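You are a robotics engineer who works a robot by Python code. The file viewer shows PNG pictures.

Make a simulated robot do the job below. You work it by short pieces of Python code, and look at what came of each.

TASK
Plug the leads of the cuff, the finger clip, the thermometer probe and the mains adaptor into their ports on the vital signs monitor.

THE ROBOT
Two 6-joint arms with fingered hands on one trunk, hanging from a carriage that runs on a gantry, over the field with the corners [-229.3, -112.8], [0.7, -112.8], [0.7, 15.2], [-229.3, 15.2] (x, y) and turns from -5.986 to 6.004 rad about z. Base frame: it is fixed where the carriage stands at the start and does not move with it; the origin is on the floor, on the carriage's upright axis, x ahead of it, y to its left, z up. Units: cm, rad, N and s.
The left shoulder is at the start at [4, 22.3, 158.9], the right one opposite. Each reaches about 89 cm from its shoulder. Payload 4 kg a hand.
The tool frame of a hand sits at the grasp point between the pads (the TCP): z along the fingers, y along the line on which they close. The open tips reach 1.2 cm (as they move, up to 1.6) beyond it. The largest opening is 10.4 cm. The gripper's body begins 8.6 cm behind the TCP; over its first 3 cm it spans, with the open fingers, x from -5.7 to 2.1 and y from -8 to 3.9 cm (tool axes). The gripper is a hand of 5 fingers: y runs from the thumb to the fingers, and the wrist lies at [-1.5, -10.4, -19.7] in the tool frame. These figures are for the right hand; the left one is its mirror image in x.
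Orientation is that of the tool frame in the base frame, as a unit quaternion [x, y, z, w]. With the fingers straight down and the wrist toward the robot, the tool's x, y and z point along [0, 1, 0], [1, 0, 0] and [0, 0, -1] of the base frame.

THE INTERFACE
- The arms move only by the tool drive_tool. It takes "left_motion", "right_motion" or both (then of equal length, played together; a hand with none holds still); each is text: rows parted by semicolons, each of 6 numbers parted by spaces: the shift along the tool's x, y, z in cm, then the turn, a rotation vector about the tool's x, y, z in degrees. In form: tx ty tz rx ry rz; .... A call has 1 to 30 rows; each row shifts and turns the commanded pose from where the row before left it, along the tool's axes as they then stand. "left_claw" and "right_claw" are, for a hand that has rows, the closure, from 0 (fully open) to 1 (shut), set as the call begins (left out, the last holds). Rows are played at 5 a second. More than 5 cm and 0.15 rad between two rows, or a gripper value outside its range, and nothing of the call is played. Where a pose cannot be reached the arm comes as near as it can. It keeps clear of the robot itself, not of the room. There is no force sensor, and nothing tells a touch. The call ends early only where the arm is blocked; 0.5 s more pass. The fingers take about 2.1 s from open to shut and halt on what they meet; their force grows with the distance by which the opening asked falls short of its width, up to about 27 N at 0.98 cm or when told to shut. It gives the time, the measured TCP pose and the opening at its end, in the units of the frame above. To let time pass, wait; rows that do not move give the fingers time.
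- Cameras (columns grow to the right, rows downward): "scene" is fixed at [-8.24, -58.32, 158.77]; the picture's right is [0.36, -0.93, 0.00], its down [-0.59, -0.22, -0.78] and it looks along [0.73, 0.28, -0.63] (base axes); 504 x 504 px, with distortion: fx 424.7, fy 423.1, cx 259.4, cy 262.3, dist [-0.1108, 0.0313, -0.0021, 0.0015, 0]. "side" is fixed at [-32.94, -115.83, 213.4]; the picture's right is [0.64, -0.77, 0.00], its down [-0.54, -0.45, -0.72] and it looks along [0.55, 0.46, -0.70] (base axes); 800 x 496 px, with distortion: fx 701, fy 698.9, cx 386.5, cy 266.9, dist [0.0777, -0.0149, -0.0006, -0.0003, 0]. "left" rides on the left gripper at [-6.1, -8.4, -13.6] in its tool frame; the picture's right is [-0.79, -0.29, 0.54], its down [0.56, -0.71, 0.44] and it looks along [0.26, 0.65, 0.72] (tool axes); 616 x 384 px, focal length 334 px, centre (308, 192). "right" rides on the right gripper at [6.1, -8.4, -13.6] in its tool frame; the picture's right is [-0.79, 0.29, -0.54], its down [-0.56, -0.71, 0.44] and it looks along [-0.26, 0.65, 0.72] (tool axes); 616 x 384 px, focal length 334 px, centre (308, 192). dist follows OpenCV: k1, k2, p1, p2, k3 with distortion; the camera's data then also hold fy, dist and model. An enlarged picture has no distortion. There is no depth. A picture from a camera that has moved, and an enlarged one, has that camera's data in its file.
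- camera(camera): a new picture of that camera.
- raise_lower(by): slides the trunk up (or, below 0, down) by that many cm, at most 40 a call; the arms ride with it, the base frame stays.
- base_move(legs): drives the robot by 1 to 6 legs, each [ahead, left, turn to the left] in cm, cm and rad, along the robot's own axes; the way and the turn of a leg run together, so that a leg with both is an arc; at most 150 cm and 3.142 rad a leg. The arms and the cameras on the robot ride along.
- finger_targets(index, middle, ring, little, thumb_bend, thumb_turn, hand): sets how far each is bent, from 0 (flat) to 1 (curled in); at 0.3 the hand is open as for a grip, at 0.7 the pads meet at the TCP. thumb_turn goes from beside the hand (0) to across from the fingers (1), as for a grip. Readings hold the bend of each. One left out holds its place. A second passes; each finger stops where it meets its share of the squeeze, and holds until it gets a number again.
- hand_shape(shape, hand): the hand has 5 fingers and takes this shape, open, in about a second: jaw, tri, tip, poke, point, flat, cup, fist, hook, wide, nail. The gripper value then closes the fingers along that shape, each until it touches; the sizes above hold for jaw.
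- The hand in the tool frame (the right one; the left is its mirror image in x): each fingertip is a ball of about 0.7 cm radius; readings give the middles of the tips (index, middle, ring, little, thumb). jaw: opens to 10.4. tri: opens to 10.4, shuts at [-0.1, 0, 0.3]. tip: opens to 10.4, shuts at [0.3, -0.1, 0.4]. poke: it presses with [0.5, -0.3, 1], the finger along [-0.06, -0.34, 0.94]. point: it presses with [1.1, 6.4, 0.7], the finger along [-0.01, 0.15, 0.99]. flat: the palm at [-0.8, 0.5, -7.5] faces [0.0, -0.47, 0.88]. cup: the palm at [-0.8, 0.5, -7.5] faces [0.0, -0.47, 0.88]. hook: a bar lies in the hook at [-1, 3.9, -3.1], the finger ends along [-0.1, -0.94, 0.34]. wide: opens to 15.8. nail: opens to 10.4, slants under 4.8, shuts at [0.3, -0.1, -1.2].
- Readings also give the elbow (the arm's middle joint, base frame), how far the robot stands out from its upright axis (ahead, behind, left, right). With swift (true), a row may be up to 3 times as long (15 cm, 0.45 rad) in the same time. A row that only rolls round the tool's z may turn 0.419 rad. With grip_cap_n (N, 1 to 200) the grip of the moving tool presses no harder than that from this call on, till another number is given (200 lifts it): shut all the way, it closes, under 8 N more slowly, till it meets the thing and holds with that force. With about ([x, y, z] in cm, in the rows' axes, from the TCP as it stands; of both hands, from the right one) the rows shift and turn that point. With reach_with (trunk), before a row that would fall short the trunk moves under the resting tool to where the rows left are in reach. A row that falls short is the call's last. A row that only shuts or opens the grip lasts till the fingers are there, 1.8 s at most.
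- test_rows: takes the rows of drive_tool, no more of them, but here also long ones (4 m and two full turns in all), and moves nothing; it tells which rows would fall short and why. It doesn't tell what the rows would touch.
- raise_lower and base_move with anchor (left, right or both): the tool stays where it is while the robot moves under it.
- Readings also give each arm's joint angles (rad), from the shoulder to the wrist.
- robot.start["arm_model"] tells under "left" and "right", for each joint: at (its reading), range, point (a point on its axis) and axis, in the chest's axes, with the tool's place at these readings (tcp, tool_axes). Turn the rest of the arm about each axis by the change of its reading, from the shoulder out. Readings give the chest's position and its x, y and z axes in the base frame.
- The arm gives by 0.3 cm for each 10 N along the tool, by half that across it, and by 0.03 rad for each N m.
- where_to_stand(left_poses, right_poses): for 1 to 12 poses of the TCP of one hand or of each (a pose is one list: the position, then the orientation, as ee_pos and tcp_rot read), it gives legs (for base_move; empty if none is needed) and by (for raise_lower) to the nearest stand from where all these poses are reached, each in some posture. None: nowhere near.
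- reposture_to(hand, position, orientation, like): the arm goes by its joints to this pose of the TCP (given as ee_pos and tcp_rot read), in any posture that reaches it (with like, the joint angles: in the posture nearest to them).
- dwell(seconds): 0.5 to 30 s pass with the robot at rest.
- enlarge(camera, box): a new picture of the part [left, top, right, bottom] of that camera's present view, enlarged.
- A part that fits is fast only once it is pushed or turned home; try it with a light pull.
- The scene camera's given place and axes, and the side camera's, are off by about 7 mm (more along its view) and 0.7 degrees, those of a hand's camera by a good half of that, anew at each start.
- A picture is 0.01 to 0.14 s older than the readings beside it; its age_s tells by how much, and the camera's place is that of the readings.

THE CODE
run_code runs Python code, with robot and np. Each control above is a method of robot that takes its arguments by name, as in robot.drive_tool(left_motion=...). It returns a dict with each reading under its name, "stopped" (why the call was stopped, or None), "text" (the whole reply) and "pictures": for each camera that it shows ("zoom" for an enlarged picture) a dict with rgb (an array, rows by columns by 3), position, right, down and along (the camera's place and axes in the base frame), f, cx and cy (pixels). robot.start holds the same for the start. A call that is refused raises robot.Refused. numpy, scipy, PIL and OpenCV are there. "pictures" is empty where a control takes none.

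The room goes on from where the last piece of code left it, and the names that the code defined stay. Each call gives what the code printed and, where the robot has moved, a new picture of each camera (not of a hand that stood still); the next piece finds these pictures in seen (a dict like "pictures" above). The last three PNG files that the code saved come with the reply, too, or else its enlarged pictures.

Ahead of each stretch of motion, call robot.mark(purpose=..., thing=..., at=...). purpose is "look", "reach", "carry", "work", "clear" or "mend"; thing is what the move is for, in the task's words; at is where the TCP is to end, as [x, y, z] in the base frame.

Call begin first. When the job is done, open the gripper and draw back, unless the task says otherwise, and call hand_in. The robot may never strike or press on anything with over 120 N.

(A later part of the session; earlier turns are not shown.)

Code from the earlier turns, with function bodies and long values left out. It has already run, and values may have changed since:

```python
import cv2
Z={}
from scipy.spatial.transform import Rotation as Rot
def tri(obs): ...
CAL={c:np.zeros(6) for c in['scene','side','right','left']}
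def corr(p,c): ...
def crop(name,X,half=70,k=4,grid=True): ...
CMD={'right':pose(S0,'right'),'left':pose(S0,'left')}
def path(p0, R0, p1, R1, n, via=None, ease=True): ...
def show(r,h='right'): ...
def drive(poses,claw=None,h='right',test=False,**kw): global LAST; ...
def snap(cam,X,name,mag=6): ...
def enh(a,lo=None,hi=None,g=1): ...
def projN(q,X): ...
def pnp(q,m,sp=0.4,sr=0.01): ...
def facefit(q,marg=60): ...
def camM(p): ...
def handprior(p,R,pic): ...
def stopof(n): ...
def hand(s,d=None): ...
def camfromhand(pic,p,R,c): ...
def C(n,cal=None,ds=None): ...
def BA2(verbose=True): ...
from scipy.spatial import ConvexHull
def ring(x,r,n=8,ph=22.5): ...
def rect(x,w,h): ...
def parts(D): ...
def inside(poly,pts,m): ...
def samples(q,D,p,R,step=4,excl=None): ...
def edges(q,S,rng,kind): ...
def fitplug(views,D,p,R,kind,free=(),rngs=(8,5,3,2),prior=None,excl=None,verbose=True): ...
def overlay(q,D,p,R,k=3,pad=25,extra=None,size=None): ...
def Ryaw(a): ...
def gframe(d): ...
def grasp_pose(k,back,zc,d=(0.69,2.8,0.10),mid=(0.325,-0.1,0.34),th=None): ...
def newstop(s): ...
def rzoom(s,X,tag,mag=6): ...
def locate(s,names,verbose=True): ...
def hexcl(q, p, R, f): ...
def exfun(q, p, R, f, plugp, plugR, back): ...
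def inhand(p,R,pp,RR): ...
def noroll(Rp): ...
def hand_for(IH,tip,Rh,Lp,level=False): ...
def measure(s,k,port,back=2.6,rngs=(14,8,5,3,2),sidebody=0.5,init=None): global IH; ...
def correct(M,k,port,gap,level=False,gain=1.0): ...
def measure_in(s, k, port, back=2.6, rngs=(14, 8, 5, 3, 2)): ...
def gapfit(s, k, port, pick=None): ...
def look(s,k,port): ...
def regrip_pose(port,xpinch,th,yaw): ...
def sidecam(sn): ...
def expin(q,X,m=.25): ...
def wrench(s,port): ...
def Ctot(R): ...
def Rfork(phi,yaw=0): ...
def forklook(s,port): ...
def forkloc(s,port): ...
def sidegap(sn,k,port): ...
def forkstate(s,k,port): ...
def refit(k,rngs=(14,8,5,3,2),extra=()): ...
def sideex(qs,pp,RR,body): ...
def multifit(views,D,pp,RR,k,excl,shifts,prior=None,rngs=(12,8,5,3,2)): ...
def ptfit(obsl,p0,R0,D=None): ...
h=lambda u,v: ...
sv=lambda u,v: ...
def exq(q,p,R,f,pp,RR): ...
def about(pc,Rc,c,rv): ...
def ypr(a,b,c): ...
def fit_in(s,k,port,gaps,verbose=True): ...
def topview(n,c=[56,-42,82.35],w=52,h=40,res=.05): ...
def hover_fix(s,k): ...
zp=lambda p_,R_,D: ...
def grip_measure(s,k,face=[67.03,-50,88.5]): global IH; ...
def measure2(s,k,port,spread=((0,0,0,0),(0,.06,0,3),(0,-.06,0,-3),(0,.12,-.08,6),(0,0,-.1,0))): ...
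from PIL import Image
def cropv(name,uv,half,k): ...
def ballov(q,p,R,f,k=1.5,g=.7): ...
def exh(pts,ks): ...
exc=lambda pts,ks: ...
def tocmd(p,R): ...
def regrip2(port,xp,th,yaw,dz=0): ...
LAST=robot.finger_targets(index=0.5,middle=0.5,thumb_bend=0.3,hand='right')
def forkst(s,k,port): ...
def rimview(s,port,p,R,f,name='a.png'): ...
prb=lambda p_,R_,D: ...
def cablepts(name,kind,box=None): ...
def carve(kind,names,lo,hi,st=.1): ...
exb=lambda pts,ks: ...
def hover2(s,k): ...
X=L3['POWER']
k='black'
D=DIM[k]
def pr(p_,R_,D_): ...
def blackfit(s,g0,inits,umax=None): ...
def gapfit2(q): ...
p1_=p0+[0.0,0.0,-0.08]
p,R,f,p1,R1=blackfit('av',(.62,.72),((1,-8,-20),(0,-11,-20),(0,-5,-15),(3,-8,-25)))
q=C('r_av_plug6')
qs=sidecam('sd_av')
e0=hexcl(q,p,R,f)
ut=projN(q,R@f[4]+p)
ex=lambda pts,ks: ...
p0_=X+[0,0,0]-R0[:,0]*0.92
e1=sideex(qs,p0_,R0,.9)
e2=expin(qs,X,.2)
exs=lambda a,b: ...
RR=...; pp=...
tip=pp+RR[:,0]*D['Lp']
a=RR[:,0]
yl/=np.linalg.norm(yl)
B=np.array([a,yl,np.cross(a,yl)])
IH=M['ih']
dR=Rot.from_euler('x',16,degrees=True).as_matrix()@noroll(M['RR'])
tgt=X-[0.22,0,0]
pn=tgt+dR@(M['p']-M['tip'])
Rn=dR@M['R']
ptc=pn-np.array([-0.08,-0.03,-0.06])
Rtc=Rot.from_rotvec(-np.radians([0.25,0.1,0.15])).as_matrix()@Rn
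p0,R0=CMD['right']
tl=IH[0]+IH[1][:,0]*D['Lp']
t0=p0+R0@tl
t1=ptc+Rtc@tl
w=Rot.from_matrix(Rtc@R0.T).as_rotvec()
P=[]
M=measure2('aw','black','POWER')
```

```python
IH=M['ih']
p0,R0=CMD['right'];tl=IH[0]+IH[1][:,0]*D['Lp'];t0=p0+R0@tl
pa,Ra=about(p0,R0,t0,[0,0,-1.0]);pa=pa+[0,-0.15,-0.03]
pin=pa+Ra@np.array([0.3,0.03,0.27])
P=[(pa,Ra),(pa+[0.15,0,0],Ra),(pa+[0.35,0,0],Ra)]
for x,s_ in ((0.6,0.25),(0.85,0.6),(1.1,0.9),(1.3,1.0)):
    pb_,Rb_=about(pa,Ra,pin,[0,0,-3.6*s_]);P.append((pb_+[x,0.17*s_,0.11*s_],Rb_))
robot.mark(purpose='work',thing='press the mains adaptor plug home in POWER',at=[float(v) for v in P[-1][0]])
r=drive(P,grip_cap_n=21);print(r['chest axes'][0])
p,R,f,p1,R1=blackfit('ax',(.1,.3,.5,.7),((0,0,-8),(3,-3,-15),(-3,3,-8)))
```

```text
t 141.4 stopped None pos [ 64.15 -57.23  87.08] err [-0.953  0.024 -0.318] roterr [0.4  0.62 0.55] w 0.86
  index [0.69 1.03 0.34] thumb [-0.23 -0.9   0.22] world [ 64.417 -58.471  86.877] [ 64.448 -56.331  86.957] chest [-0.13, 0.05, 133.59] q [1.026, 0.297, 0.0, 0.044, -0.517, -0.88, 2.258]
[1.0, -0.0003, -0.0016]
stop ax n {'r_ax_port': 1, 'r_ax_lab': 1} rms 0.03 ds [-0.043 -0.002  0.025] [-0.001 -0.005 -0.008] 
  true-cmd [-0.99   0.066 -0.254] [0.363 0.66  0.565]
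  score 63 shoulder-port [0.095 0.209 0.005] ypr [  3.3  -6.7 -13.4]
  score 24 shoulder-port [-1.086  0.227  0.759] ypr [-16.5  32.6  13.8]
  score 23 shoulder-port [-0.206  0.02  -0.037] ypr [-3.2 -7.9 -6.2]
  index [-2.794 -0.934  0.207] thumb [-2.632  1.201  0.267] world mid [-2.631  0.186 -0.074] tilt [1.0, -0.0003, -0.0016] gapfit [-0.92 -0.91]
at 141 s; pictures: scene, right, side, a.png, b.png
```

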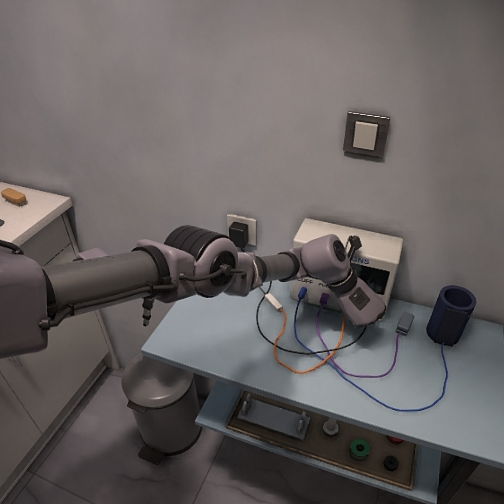

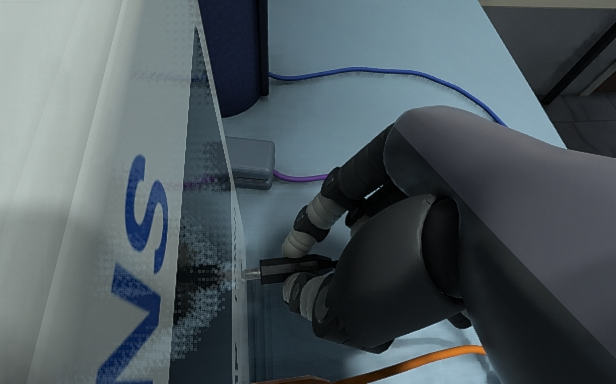

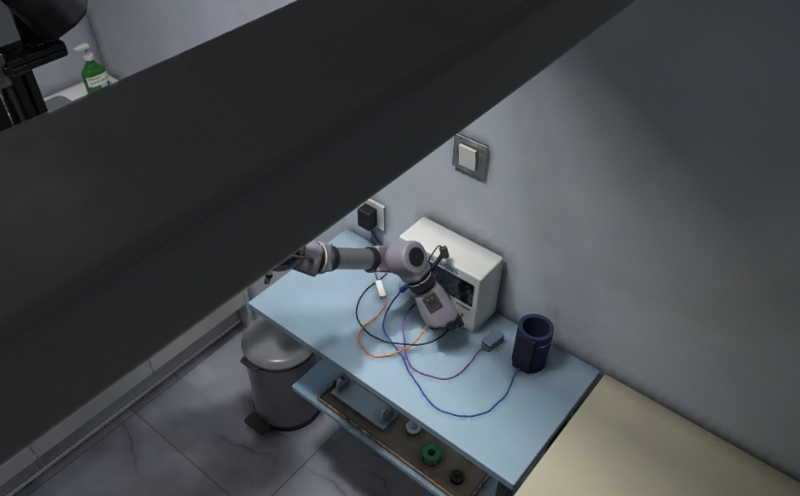

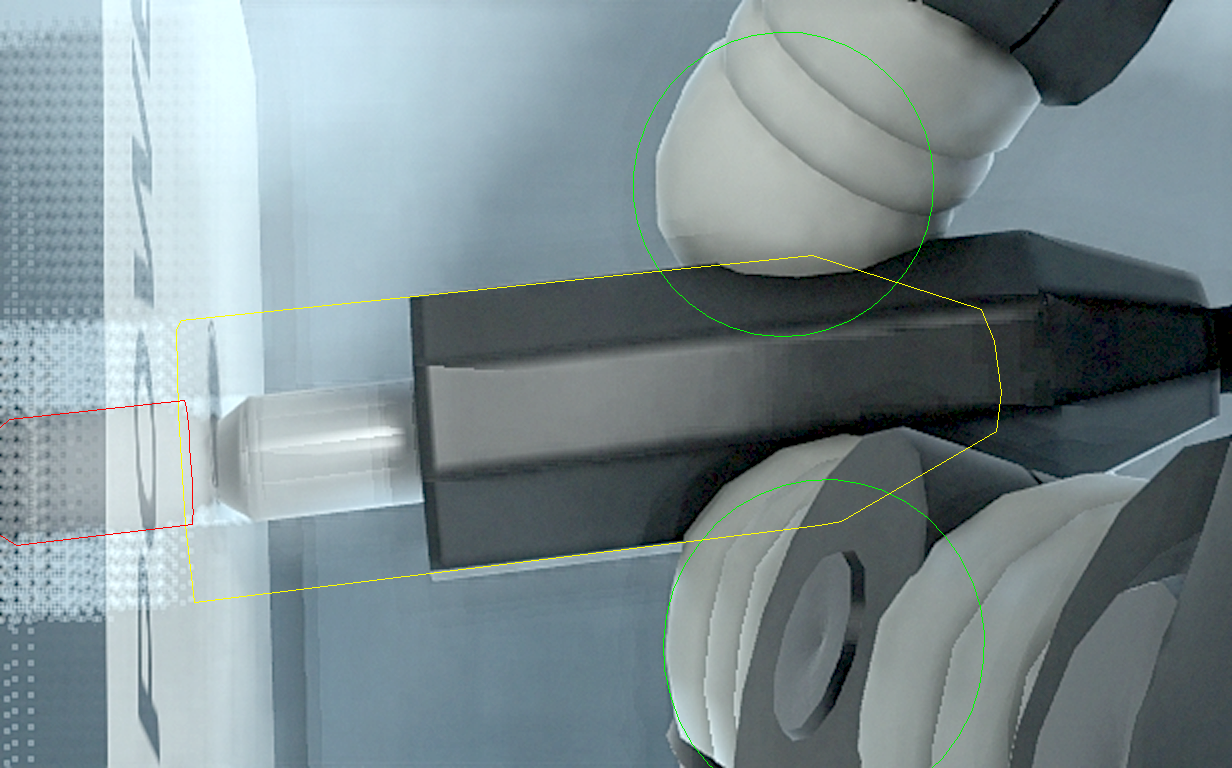

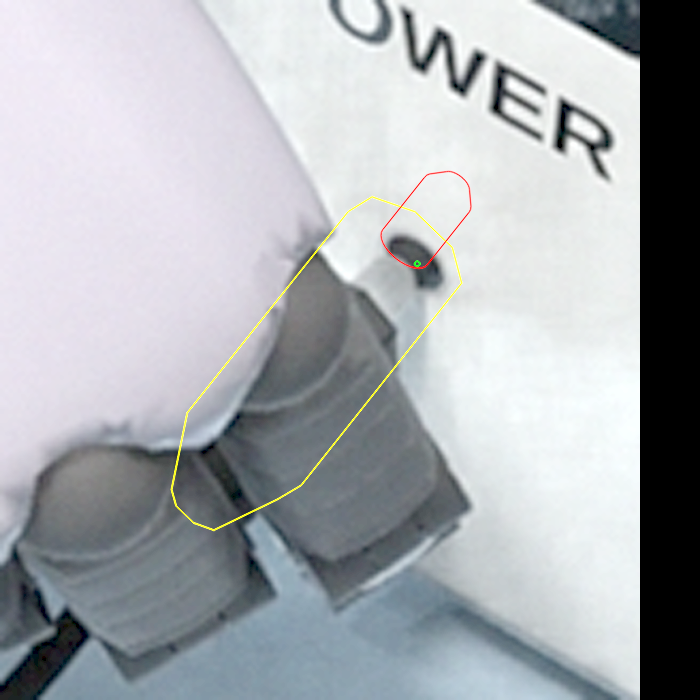

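```python
pic_sc=robot.camera(camera='scene')['pictures']['scene'];pic_sd=robot.camera(camera='side')['pictures']['side']
qc=corr(pic_sc,CAL['scene']);qd=corr(pic_sd,CAL['side'])
print('bin lid',tri([(qc,(160,385)),(qd,(280,343))]),'table corner',tri([(qc,(143,355)),(qd,(248,304))]),LAST['left_ee_pos'])
pb_=pa+[-0.55,-0.1,0.0]
p0,R0=CMD['right']
robot.mark(purpose='mend',thing='mains adaptor plug: back off after missing the POWER mouth',at=[float(v) for v in pb_])
r=drive(path(p0,R0,pb_,Ra,4),grip_cap_n=16)
print(LAST['chest position'])
```

```text
bin lid (array([55.6  ,  1.117, 40.812]), array([0.886, 0.886])) table corner (array([ 37.181, -13.088,  84.356]), array([0.454, 0.454])) [59.25, -1.27, 73.11]
t 142.6 stopped None pos [ 63.06 -57.55  87.44] err [-0.183 -0.004  0.152] roterr [ 0.33 -0.13  0.79] w 0.76
  index [0.6  0.97 0.45] thumb [ 0.18 -1.11  0.27] world [ 63.413 -58.679  87.118] [ 63.727 -56.607  87.495] chest [0.0, -0.06, 133.71] q [0.761, 0.325, 0.0, 0.56, -0.347, -1.07, 2.068]
[0.0, -0.06, 133.71]
at 143 s; pictures: scene, right, side
```

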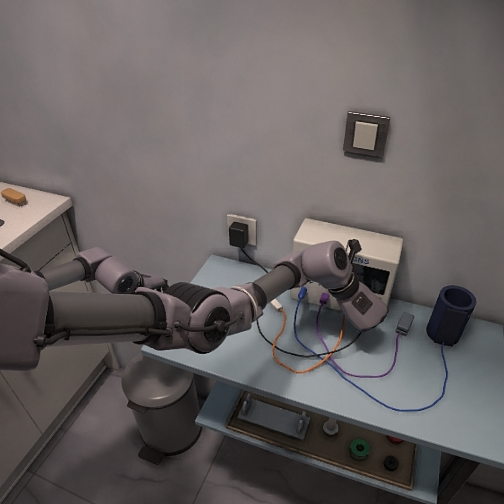

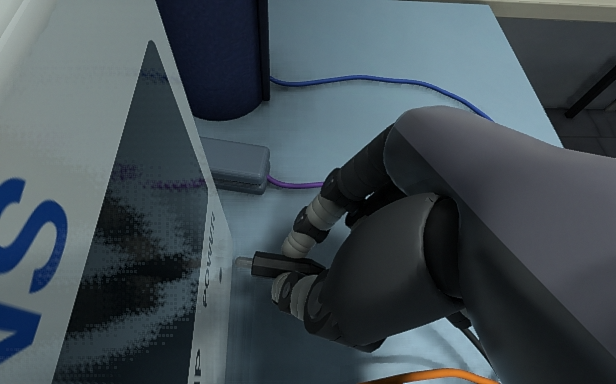

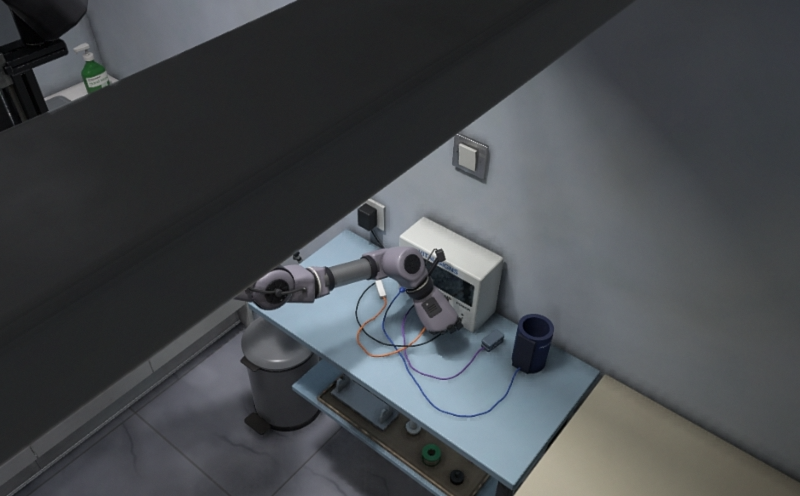

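```python
def blackfree(s,inits,back=1.8,tipx=None):
    newstop(s);ns=[rzoom(s,X+[0,-4,2.0],'face',2.2),rzoom(s,X+[0,0,2.5],'port',4),rzoom(s,[67.03,-53,89],'lab',3),rzoom(s,[67.03,-53.5,99.7],'top',2)]
    p,R=locate(s,ns);f=np.array(LAST['right_fingertips']);mid=R@(f[0]+f[4])/2+p
    n=rzoom(s,mid+[0.9,0,0],'plug6',5.5);snap('side',X+[-2,-1,0],'sd_'+s,6);q=C(n);qs=sidecam('sd_'+s)
    e0=hexcl(q,p,R,f);ut=projN(q,R@f[4]+p);ur=projN(q,mid-[1.2,0,0]);e2=expin(q,X,.12);e3=expin(qs,X,.22)
    ex=lambda pts,ks:(e0(pts,ks)|((pts[:,0]>ut[0]-105)&(pts[:,1]>ut[1]-130))|(pts[:,0]>ur[0])|e2(pts,ks))
    res=[]
    for a,b,c in inits:
      for bk in np.atleast_1d(back):
        R0=ypr(a,b,c);p0=mid+R0[:,0]*bk;e1=sideex(qs,p0,R0,.35);exs=lambda u,v:e1(u,v)|e3(u,v)
        try: _,p1,R1=fitplug([q,qs],D,p0,R0,k,rngs=(14,9,6,4,2),excl={0:ex,1:exs},verbose=False)
        except Exception: continue
        sc=0
        for i,(qq,ee) in enumerate(((q,ex),(qs,exs))):
            E=edges(qq,samples(qq,D,p1,R1,excl=ee),2,k);V=parts(D)
            sc+=(1+i)*sum(abs((projN(qq,(V[kk][i_]*(1-t)+V[kk][j]*t)@R1.T+p1)-u)@nn)<.9 for kk,i_,j,t,u,nn in E)
        res.append((sc,p1,R1))
    res.sort(key=lambda t:-t[0])
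    for sc,p1,R1 in res[:4]: print('  score',sc,'tip-port',p1+R1[:,0]*D['Lp']-X,'ypr',Rot.from_matrix(R1).as_euler('ZYX',degrees=True).round(1))
    sc,p1,R1=res[0];a=R1[:,0];yl=np.cross([0,0,1],a);yl/=np.linalg.norm(yl);B=np.array([a,yl,np.cross(a,yl)]);tip=p1+a*D['Lp']
    print('  index',B@(R@f[0]+p-p1),'thumb',B@(R@f[4]+p-p1),'mid',mid-X,'tilt',LAST['chest axes'][0],'gapfit',gapfit2(q))
    im=ballov(q,p,R,f,2,g=.55)
    for V,cc in zip(parts(D),((255,255,0),(255,0,0))):
        u=projN(q,V@R1.T+p1);cv2.polylines(im,[(u[ConvexHull(u).vertices]*2).round().astype(np.int32)],True,cc,1)
    u=projN(q,X)*2;cv2.circle(im,(int(u[0]),int(u[1])),3,(0,255,0),1)
    Image.fromarray(im).save('a.png')
    Image.fromarray(enh(overlay(qs,D,p1,R1,size=700,pad=25,extra=[X,tip]),g=.55)).save('b.png')
    return dict(p=p,R=R,pp=p1,RR=R1,tip=tip,ih=inhand(p,R,p1,R1))
M=blackfree('ay',[(a,b,c) for a in(-10,-5) for b in(-8,0) for c in(-8,5)],back=(1.8,2.0))
```

```text
stop ay n {'r_ay_face': 3, 'r_ay_port': 3, 'r_ay_lab': 2, 'r_ay_top': 5} rms 0.17 ds [ 0.001  0.009 -0.107] [-0.814 -0.394 -0.127] 
  true-cmd [-0.166  0.015  0.07 ] [-0.52  -0.452  0.69 ]
  score 177 tip-port [-0.706 -0.687  0.079] ypr [-10.2   0.5  45.7]
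  score 173 tip-port [-0.706 -0.686  0.079] ypr [-10.2   0.5   0.8]
  score 173 tip-port [-0.706 -0.687  0.078] ypr [-10.2   0.5   0.9]
  score 170 tip-port [-0.706 -0.686  0.081] ypr [-10.2   0.5   0.7]
  index [-1.857 -0.939 -0.102] thumb [-1.917  1.161  0.245] mid [-3.438 -0.081  0.173] tilt [1.0, 0.0, 0.0001] gapfit [-0.555 -0.595]
at 143 s; pictures: a.png, b.png
```

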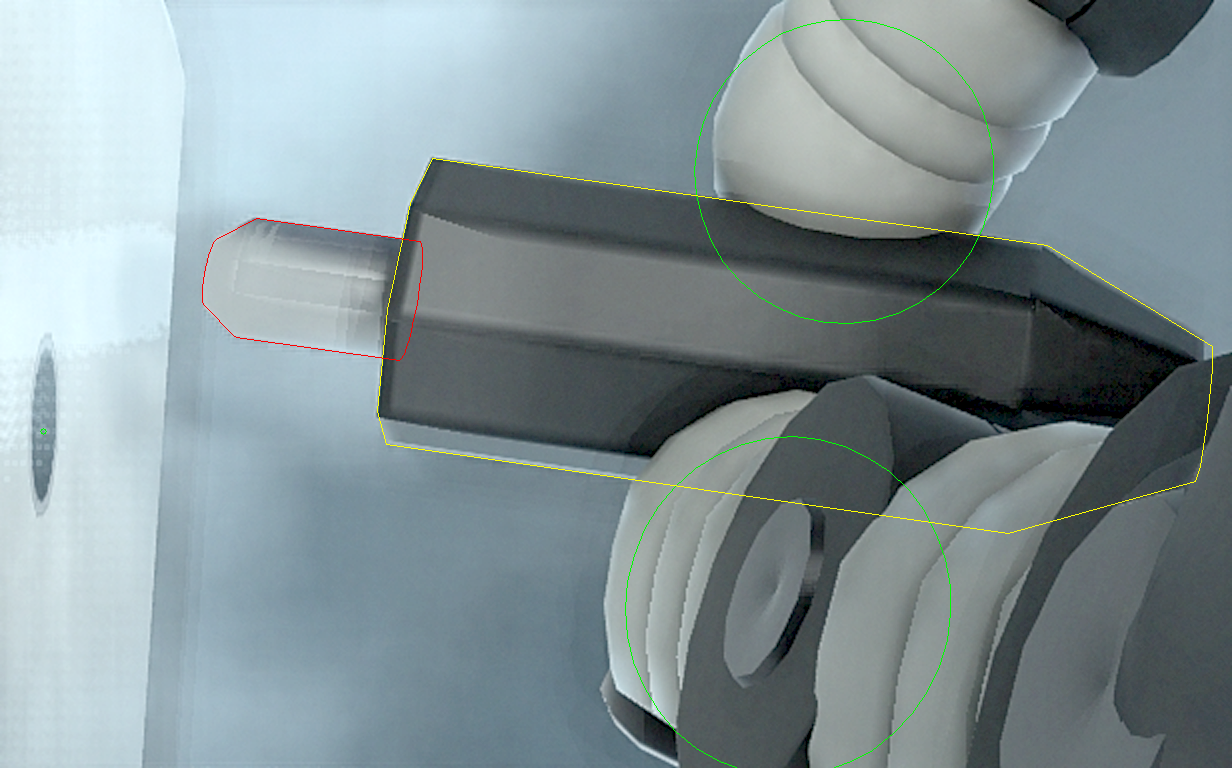

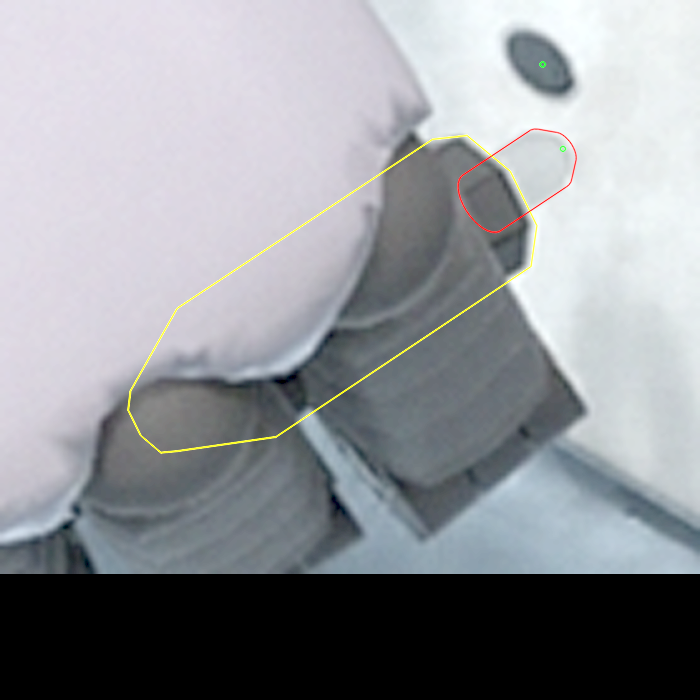

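```python
r=robot.raise_lower(by=-11,anchor='right');LAST=r;print(r['text'][:300]);show(r)
print(r['left_ee_pos'],r['right_elbow'])
M=blackfree('az',[(a,b,c) for a in(-10,) for b in(-4,2) for c in(0,)],back=(1.8,2.0))
```

```text
clock: 144.8
left_ee_pos: [59.5, -1.2, 62.18]
left_tcp_rot: [0.707, 0.708, 0.0, 0.0]
left_grip_width: 10.36
left_shape: jaw
left_bend: [0.3, 0.3, 0.3, 0.3, 0.3, 0.98]
left_fingertips: [[-1.14, 5.79, 0.31], [1.02, 5.91, 0.38], [3.16, 5.87, -0.04], [5.51, 5.54, -1.81], [0.0, -5.92, 0.13]]
left_joint a
t 144.8 stopped None pos [ 63.04 -57.58  87.47] err [-0.203 -0.034  0.182] roterr [ 0.25 -0.1   0.65] w 0.84
  index [0.6  0.97 0.45] thumb [ 0.01 -1.07  0.18] world [ 63.39  -58.711  87.15 ] [ 63.516 -56.606  87.521] chest [-0.02, 0.08, 122.98] q [0.73, 0.374, 0.0, 0.965, -0.257, -1.421, 1.923]
[59.5, -1.2, 62.18] [27.77, -35.05, 101.11]
stop az n {'r_az_face': 3, 'r_az_port': 2, 'r_az_lab': 1, 'r_az_top': 4} rms 0.04 ds [-0.011  0.045 -0.051] [-0.008  0.004  0.028] 
  true-cmd [-0.208  0.011  0.163] [ 0.247 -0.061  0.751]
  score 186 tip-port [-0.823 -0.256  0.07 ] ypr [-2.3  0.6 43.1]
  score 67 tip-port [-0.639 -0.178  0.311] ypr [  7.9 -25.5  17.5]
  score 58 tip-port [-0.869 -0.416  0.315] ypr [-8.1 -5.5 23.3]
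  score 27 tip-port [-0.734 -0.389  1.105] ypr [-11.4  -5.9  -7.7]
  index [-1.87  -0.974 -0.022] thumb [-1.834  1.134  0.349] mid [-3.578 -0.067  0.261] tilt [1.0, 0.0, 0.0002] gapfit [-0.585 -0.615]
at 145 s; pictures: scene, left, side, a.png, b.png
```

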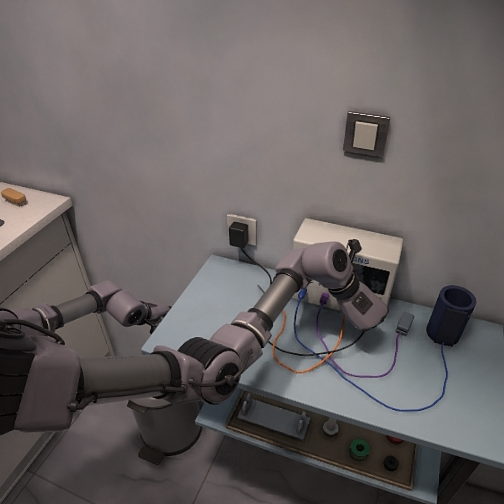

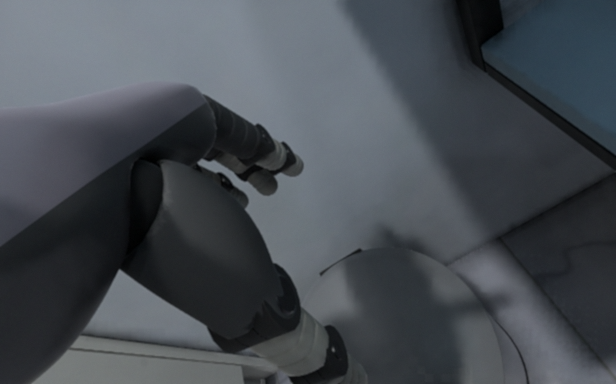

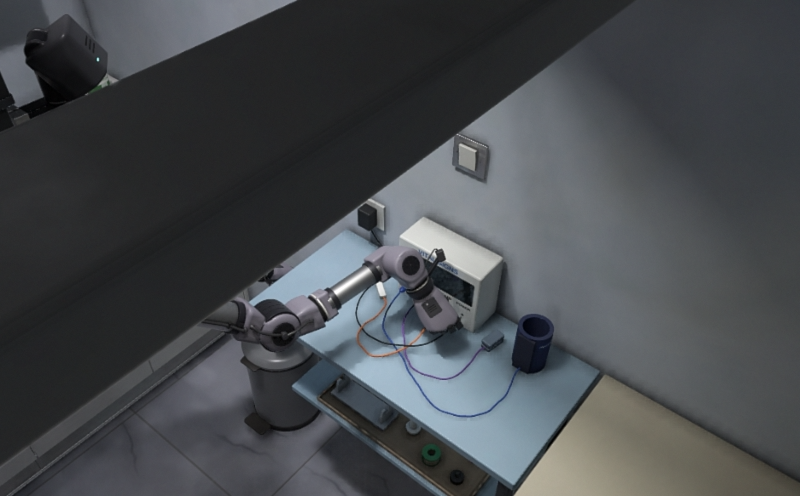

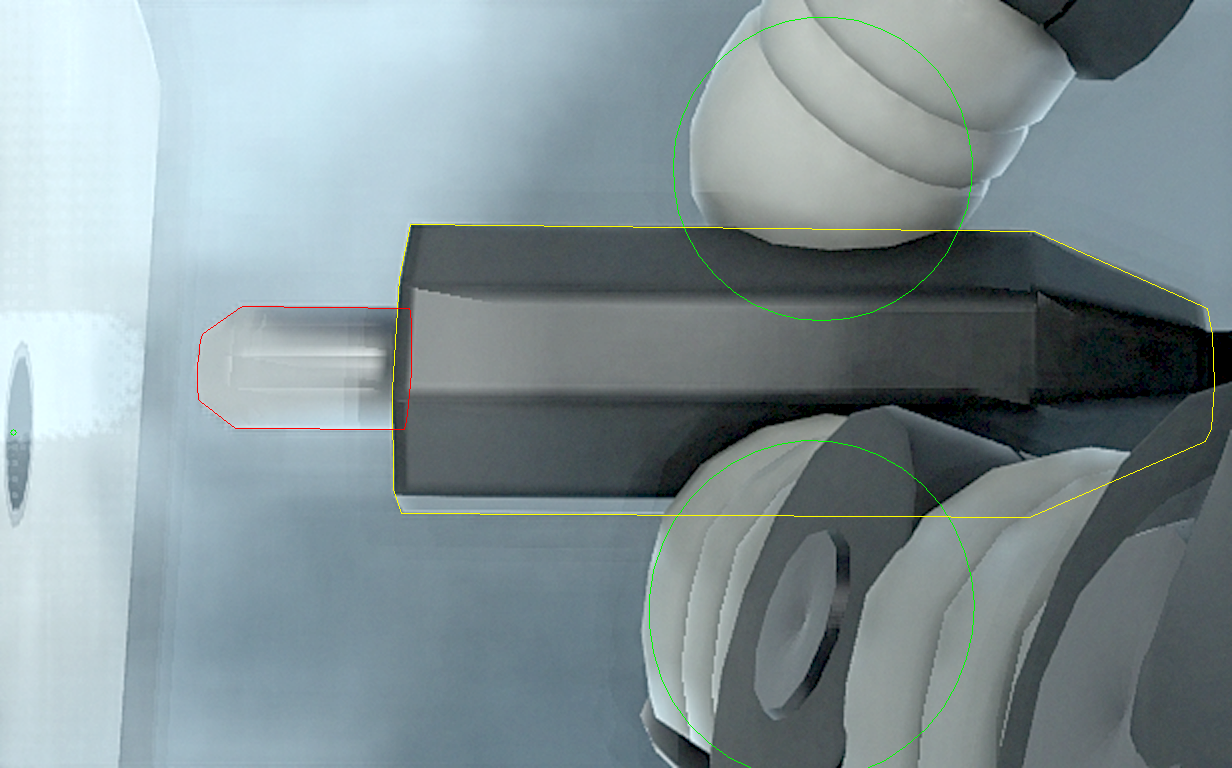

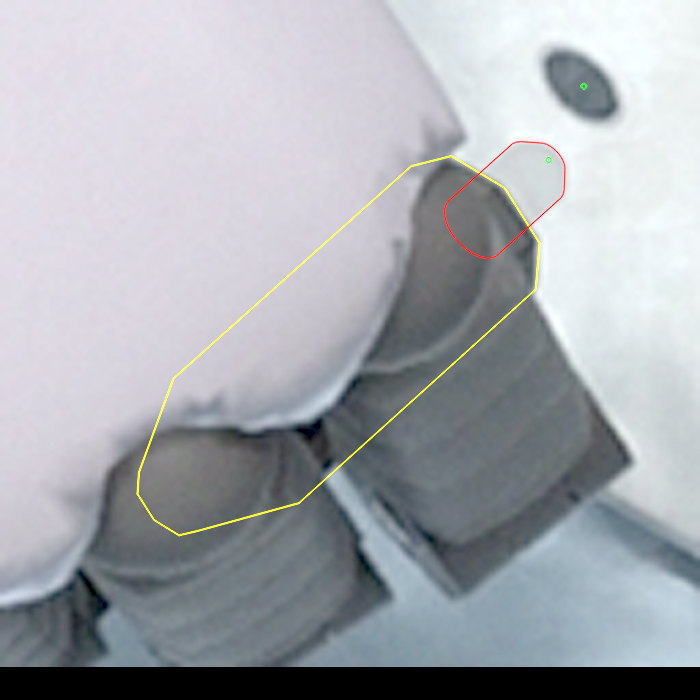

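```python
IH=M['ih']
# firmer squeeze turns the plug about +3 deg in the pinch: allow for it
mid=M['pp']-M['RR'][:,0]*1.85
Mx=dict(M);Mx['RR']=Ryaw(2.5)@M['RR'];Mx['tip']=mid+Ryaw(2.5)@(M['tip']-mid)
p1,R1=correct(Mx,'black','POWER',0.2,gain=1.0)
p1=p1+[0,0,0.05]
p0,R0=CMD['right'];print(p1-p0)
robot.mark(purpose='carry',thing='mains adaptor plug to the POWER mouth',at=[float(v) for v in p1])
r=drive(path(p0,R0,p1,R1,3)+[(p1,R1)]*2,grip_cap_n=20)
M=blackfree('ba',[(a,b,c) for a in(-3,3) for b in(-3,2) for c in(-5,)],back=(1.85,))
```

```text
[ 0.619  0.149 -0.051]
t 145.9 stopped None pos [ 63.66 -57.27  87.41] err [-0.201  0.128  0.173] roterr [0.39 0.05 0.91] w 0.84
  index [0.58 0.9  0.28] thumb [ 0.01 -1.07  0.18] world [ 63.94  -58.328  87.243] [ 64.135 -56.296  87.466] chest [-0.04, 0.08, 122.98] q [0.749, 0.367, 0.0, 0.934, -0.262, -1.401, 1.929]
stop ba n {'r_ba_face': 2, 'r_ba_port': 2, 'r_ba_lab': 1, 'r_ba_top': 5} rms 0.08 ds [-0.048 -0.032 -0.004] [0.02  0.057 0.029] 
  true-cmd [-0.255  0.024  0.143] [0.436 0.121 1.049]
  score 179 tip-port [-0.241 -0.094  0.059] ypr [-2.7 -0.  -3.1]
  score 152 tip-port [-0.261 -0.052  0.197] ypr [-2.8  1.  -7.4]
  score 63 tip-port [-0.245  0.137  0.   ] ypr [0.5 1.6 2.9]
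  score 60 tip-port [-0.244  0.142  0.016] ypr [0.6 1.5 6.2]
  index [-1.946 -0.927  0.098] thumb [-1.851  1.112  0.323] mid [-3.042  0.131  0.269] tilt [1.0, 0.0, 0.0] gapfit [-1.12  -1.145]
at 146 s; pictures: scene, right, side, a.png, b.png
```

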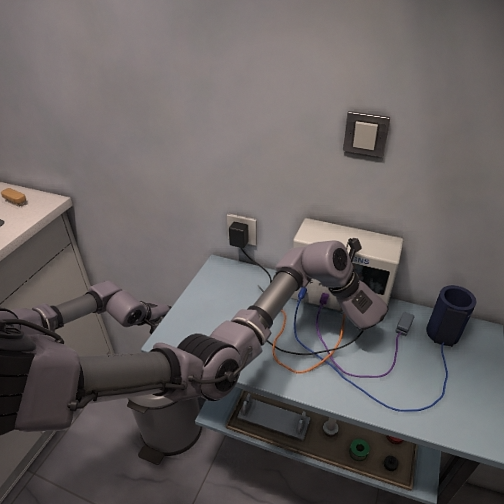

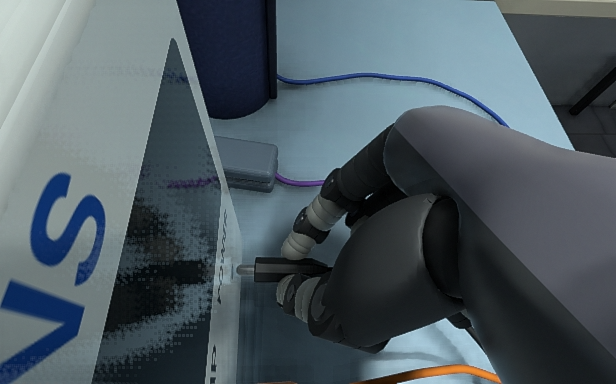

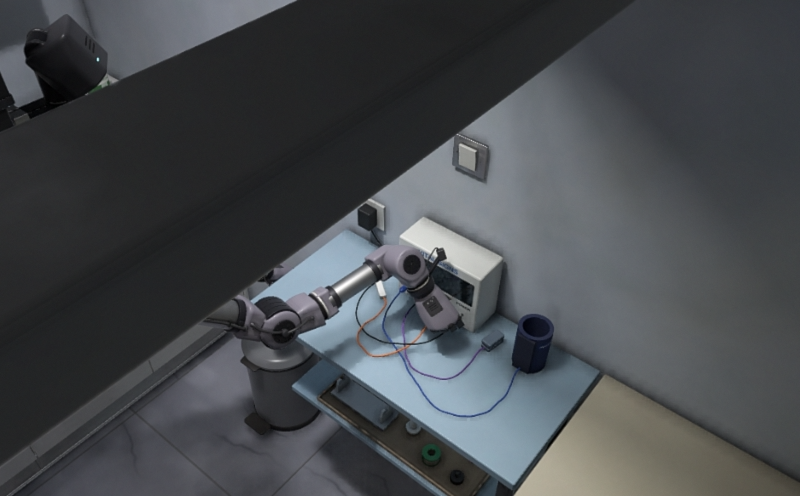

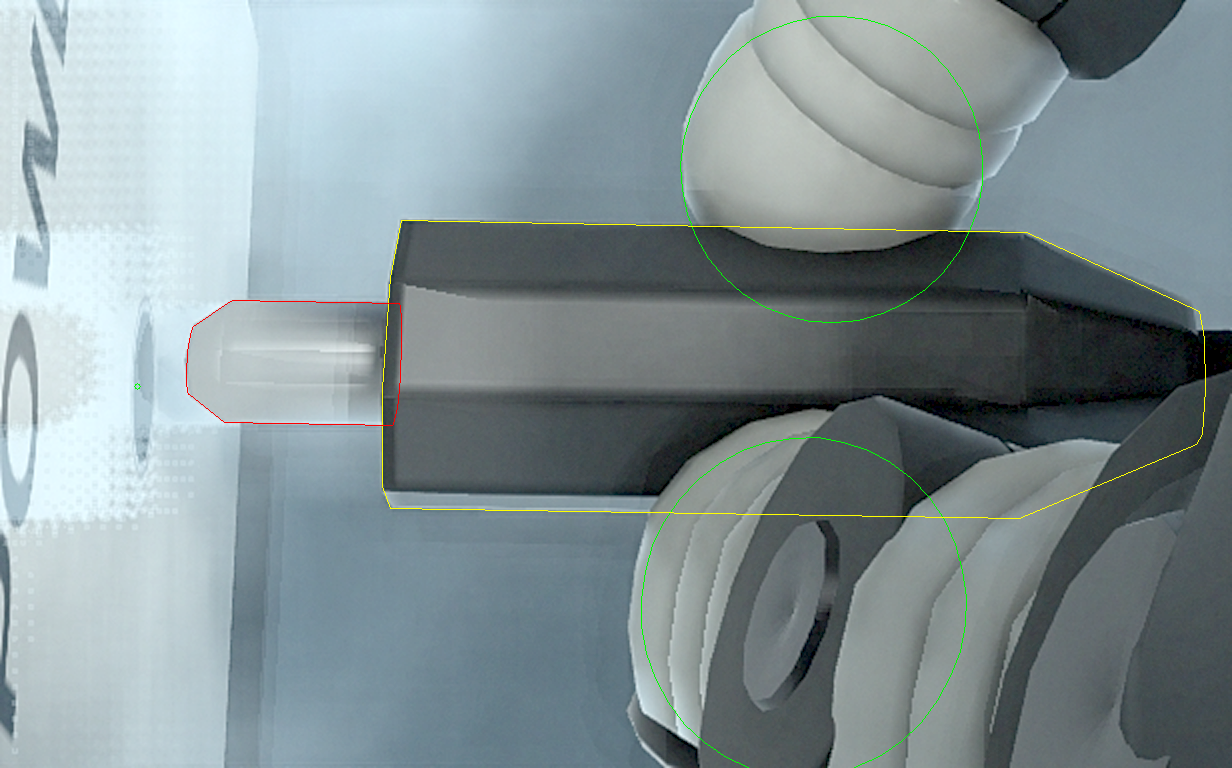

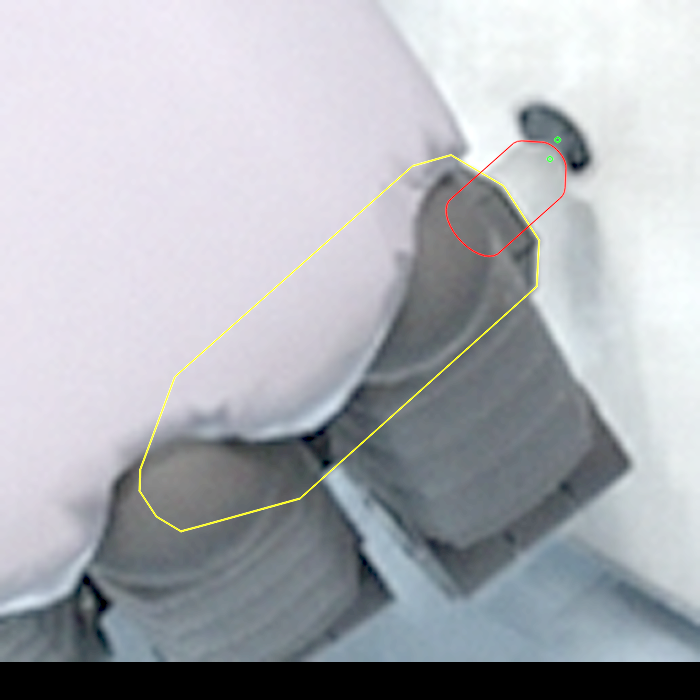

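```python
IH=M['ih']
p0,R0=CMD['right'];tl=IH[0]+IH[1][:,0]*D['Lp'];t0=p0+R0@tl
pa,Ra=about(p0,R0,t0,[0,0,0.8]);pa=pa+[0,0.07,-0.04]
P=[(pa+[0.08,0,0],Ra),(pa+[0.25,0,0],Ra),(pa+[0.45,0,0],Ra),(pa+[0.7,0.01,0.01],Ra),(pa+[0.95,0.04,0.03],Ra)]
robot.mark(purpose='work',thing='press the mains adaptor plug home in POWER',at=[float(v) for v in P[-1][0]])
r=drive(P);print(r['chest axes'][0])
M=blackfree('bb',[(a,b,c) for a in(-2,3) for b in(-4,1) for c in(-5,)],back=(1.8,))
```

```text
t 147.2 stopped None pos [ 64.19 -57.43  87.13] err [-0.617 -0.098 -0.097] roterr [0.3  0.17 0.58] w 0.82
  index [0.64 1.   0.39] thumb [-0.08 -0.98  0.14] world [ 64.544 -58.601  86.875] [ 64.534 -56.499  87.162] chest [-0.11, 0.03, 122.88] q [0.78, 0.358, 0.0, 0.878, -0.276, -1.374, 1.925]
[1.0, -0.0003, -0.0008]
stop bb n {'r_bb_lab': 1, 'r_bb_top': 2} rms 0.02 ds [0.034 0.061 0.047] [0.008 0.027 0.002] 
  true-cmd [-0.571 -0.021  0.039] [0.367 0.273 0.629]
  score 149 tip-port [0.305 0.041 0.142] ypr [ 0.3 -5.9 -4.1]
  score 148 tip-port [0.314 0.004 0.024] ypr [-0.8 -2.6 -3.4]
  score 146 tip-port [0.314 0.003 0.021] ypr [-0.8 -2.6 -3.3]
  score 122 tip-port [ 0.313 -0.005  0.075] ypr [  0.2  -5.6 -13.2]
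  index [-1.84  -1.005  0.096] thumb [-1.81   1.097  0.385] mid [-2.44   0.073  0.099] tilt [1.0, -0.0003, -0.0008] gapfit [-0.595 -0.62 ]
at 147 s; pictures: scene, right, side, a.png, b.png
```

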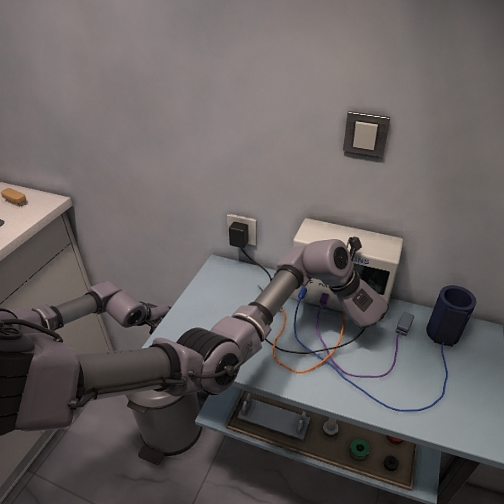

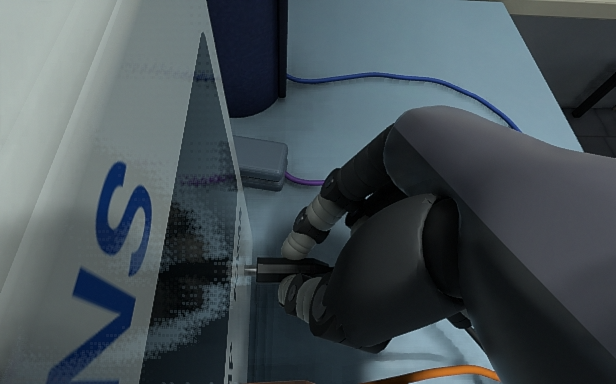

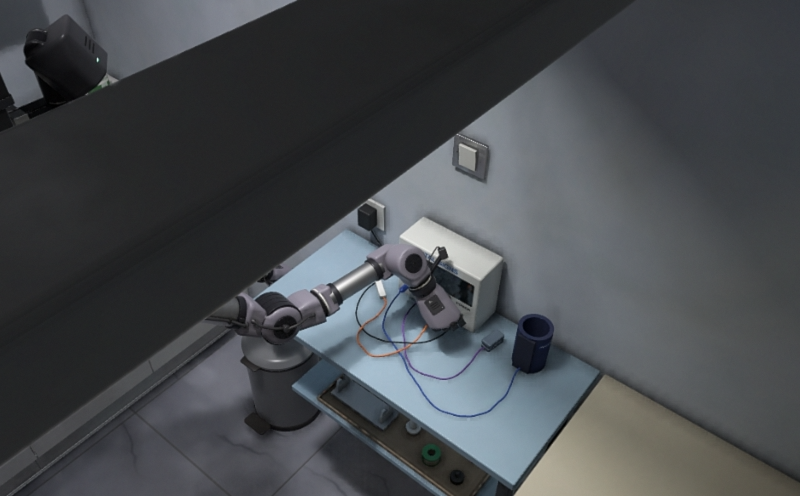

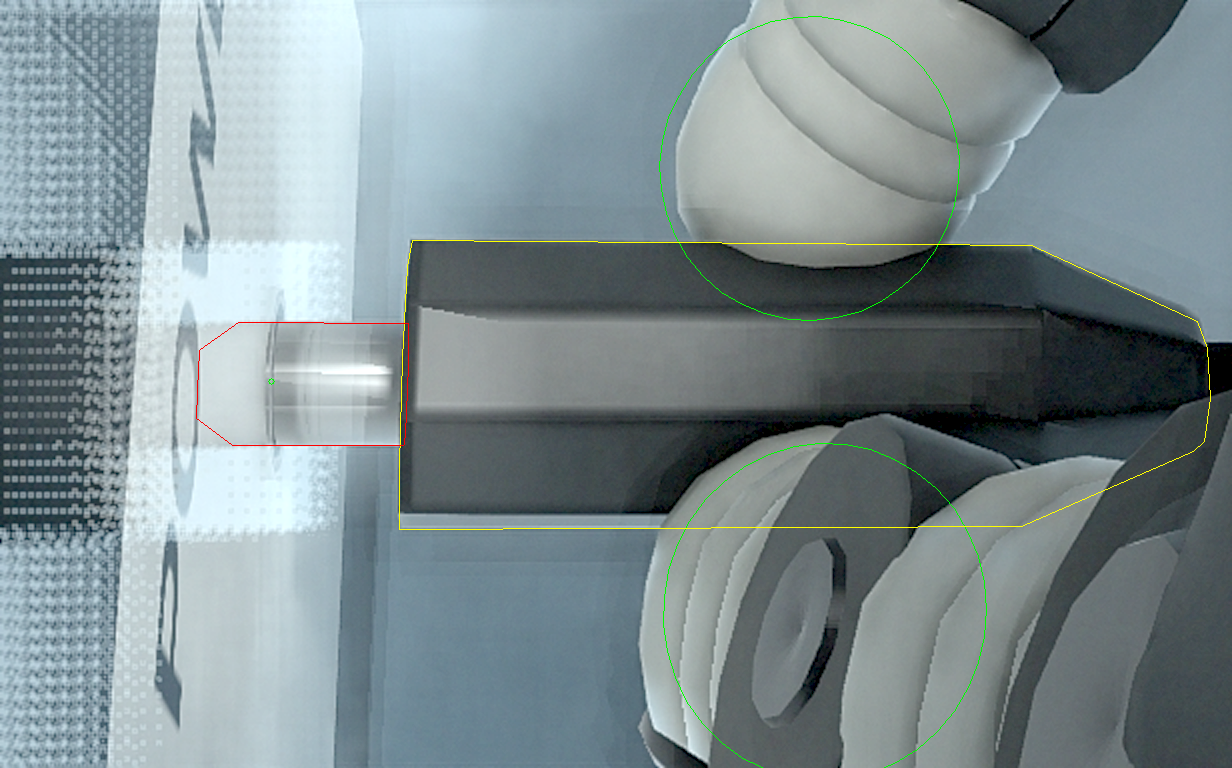

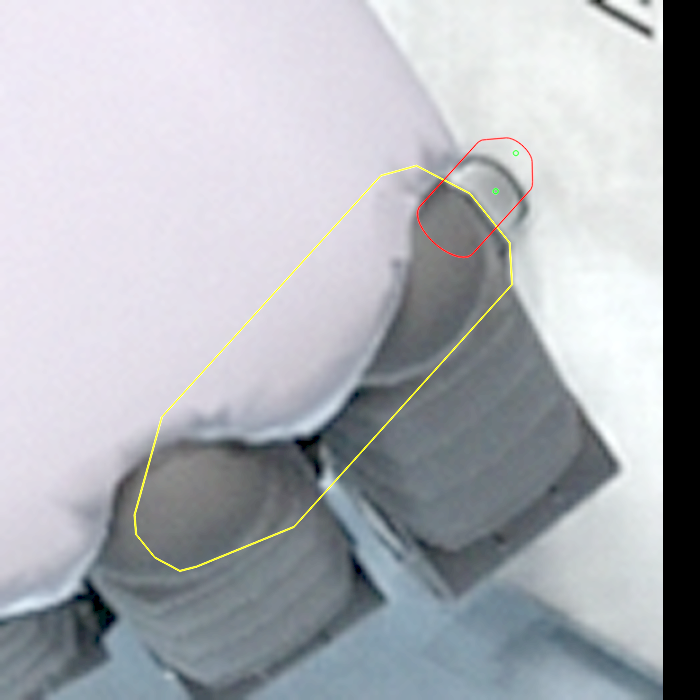

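```python
p0,R0=CMD['right'];pin=p0+R0@np.array([0.28,0.0,0.27])
P=[]
for x,s_ in ((0.15,0.4),(0.35,0.75),(0.55,0.95),(0.75,1.0),(0.95,1.0)):
    pb_,Rb_=about(p0,R0,pin,[0,0,-2.0*s_]);P.append((pb_+[x,0.1*s_,0.17*s_],Rb_))
r=drive(P);print(r['chest axes'][0])
M=blackfree('bc',[(a,b,c) for a in(-2,3) for b in(-4,1) for c in(-8,)],back=(1.55,1.8,))
```

```text
t 148.7 stopped None pos [ 64.87 -57.48  87.36] err [-0.891 -0.26  -0.037] roterr [0.06 0.55 0.59] w 0.81
  index [0.6  0.99 0.44] thumb [-0.15 -0.95  0.18] world [ 65.177 -58.638  87.048] [ 65.198 -56.559  87.314] chest [-0.05, 0.02, 122.91] q [0.836, 0.34, 0.0, 0.785, -0.318, -1.356, 1.963]
[1.0, -0.0001, -0.0015]
no landmarks
Traceback (most recent call last):
  File "code144", line 6, in <module>
    M=blackfree('bc',[(a,b,c) for a in(-2,3) for b in(-4,1) for c in(-8,)],back=(1.55,1.8,))
  File "code140", line 3, in blackfree
    p,R=locate(s,ns);f=np.array(LAST['right_fingertips']);mid=R@(f[0]+f[4])/2+p
    ^^^
TypeError: cannot unpack non-iterable NoneType object
at 149 s; pictures: scene, right, side, 758_zoom.png, 759_zoom.png, 760_zoom.png
```

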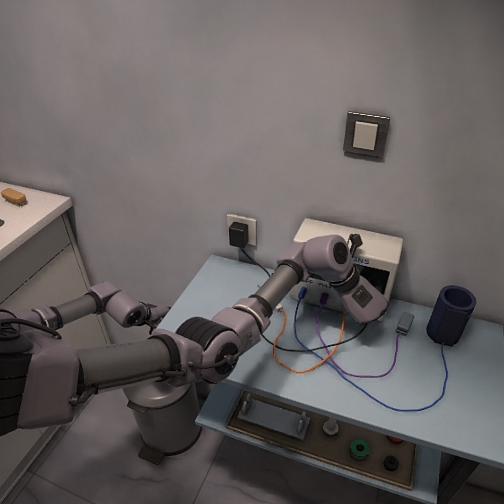

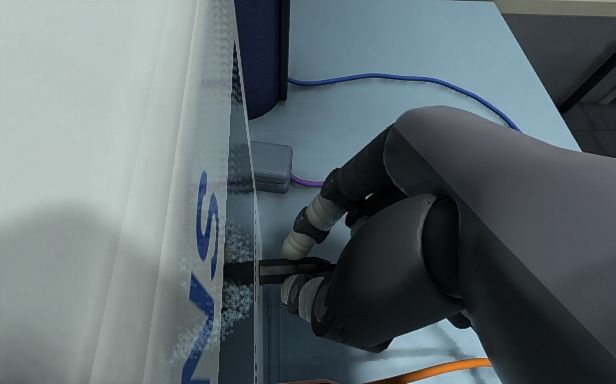

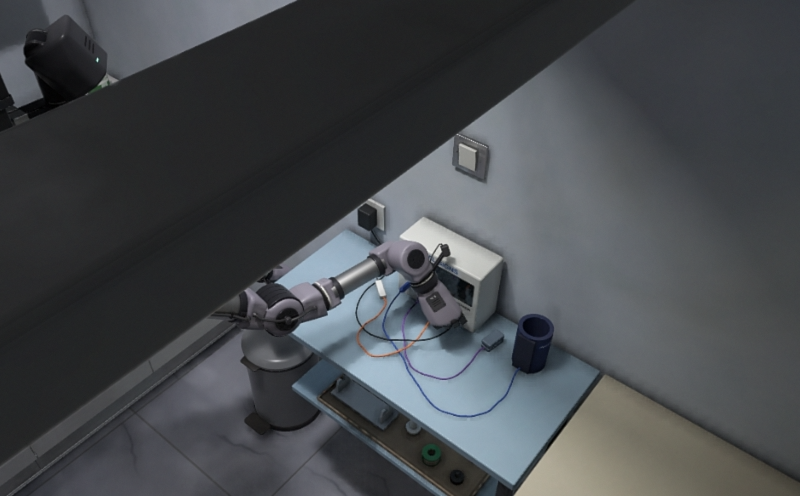

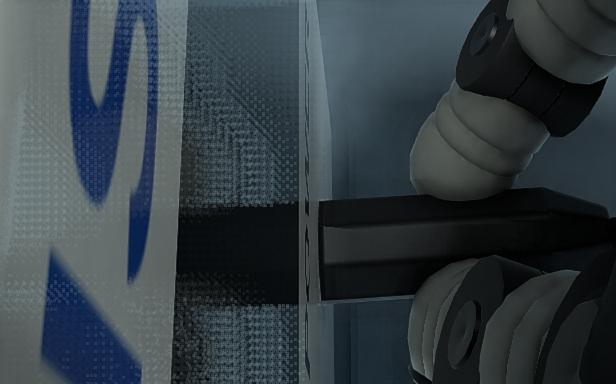

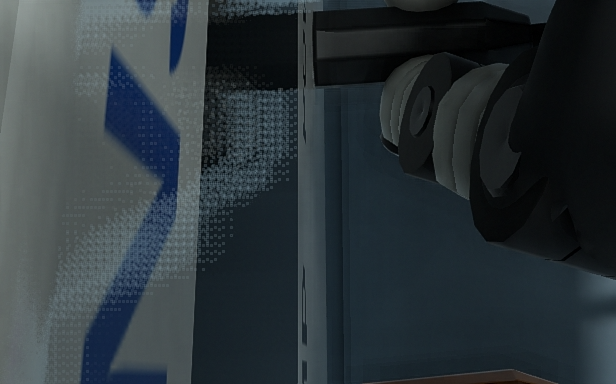

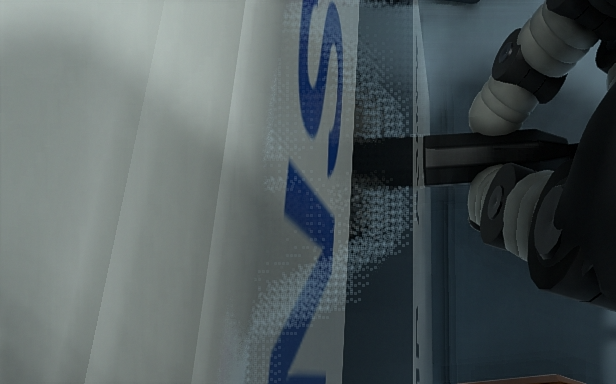

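```python
n=rzoom('bc',np.array([275.,270.]),'gap',6);q=C(n)
im=enh(cv2.resize(Z[n]['rgb'],None,fx=2,fy=2,interpolation=cv2.INTER_CUBIC),g=.55)
Image.fromarray(im).save('a.png')
print(q['position'],q['f'],[projN(q,X+d)*2 for d in ([0,0,0],[0,0,0.6],[-0.1,0,0.6],[0,0,2.9],[0,0,-4.5])])
snap('side',X+[-2,-1,0],'sd_bc',6)
Image.fromarray(enh(crop('sd_bc',X-[1,0,0],80,5)[0],g=.6)).save('b.png')
```

```text
[ 66.251 -52.755 103.609] 2005.1 [array([425.871, 418.771]), array([418.489, 376.399]), array([443.652, 375.032]), array([385.144, 184.991]), array([469.296, 668.046])]
at 149 s; pictures: a.png, b.png
```

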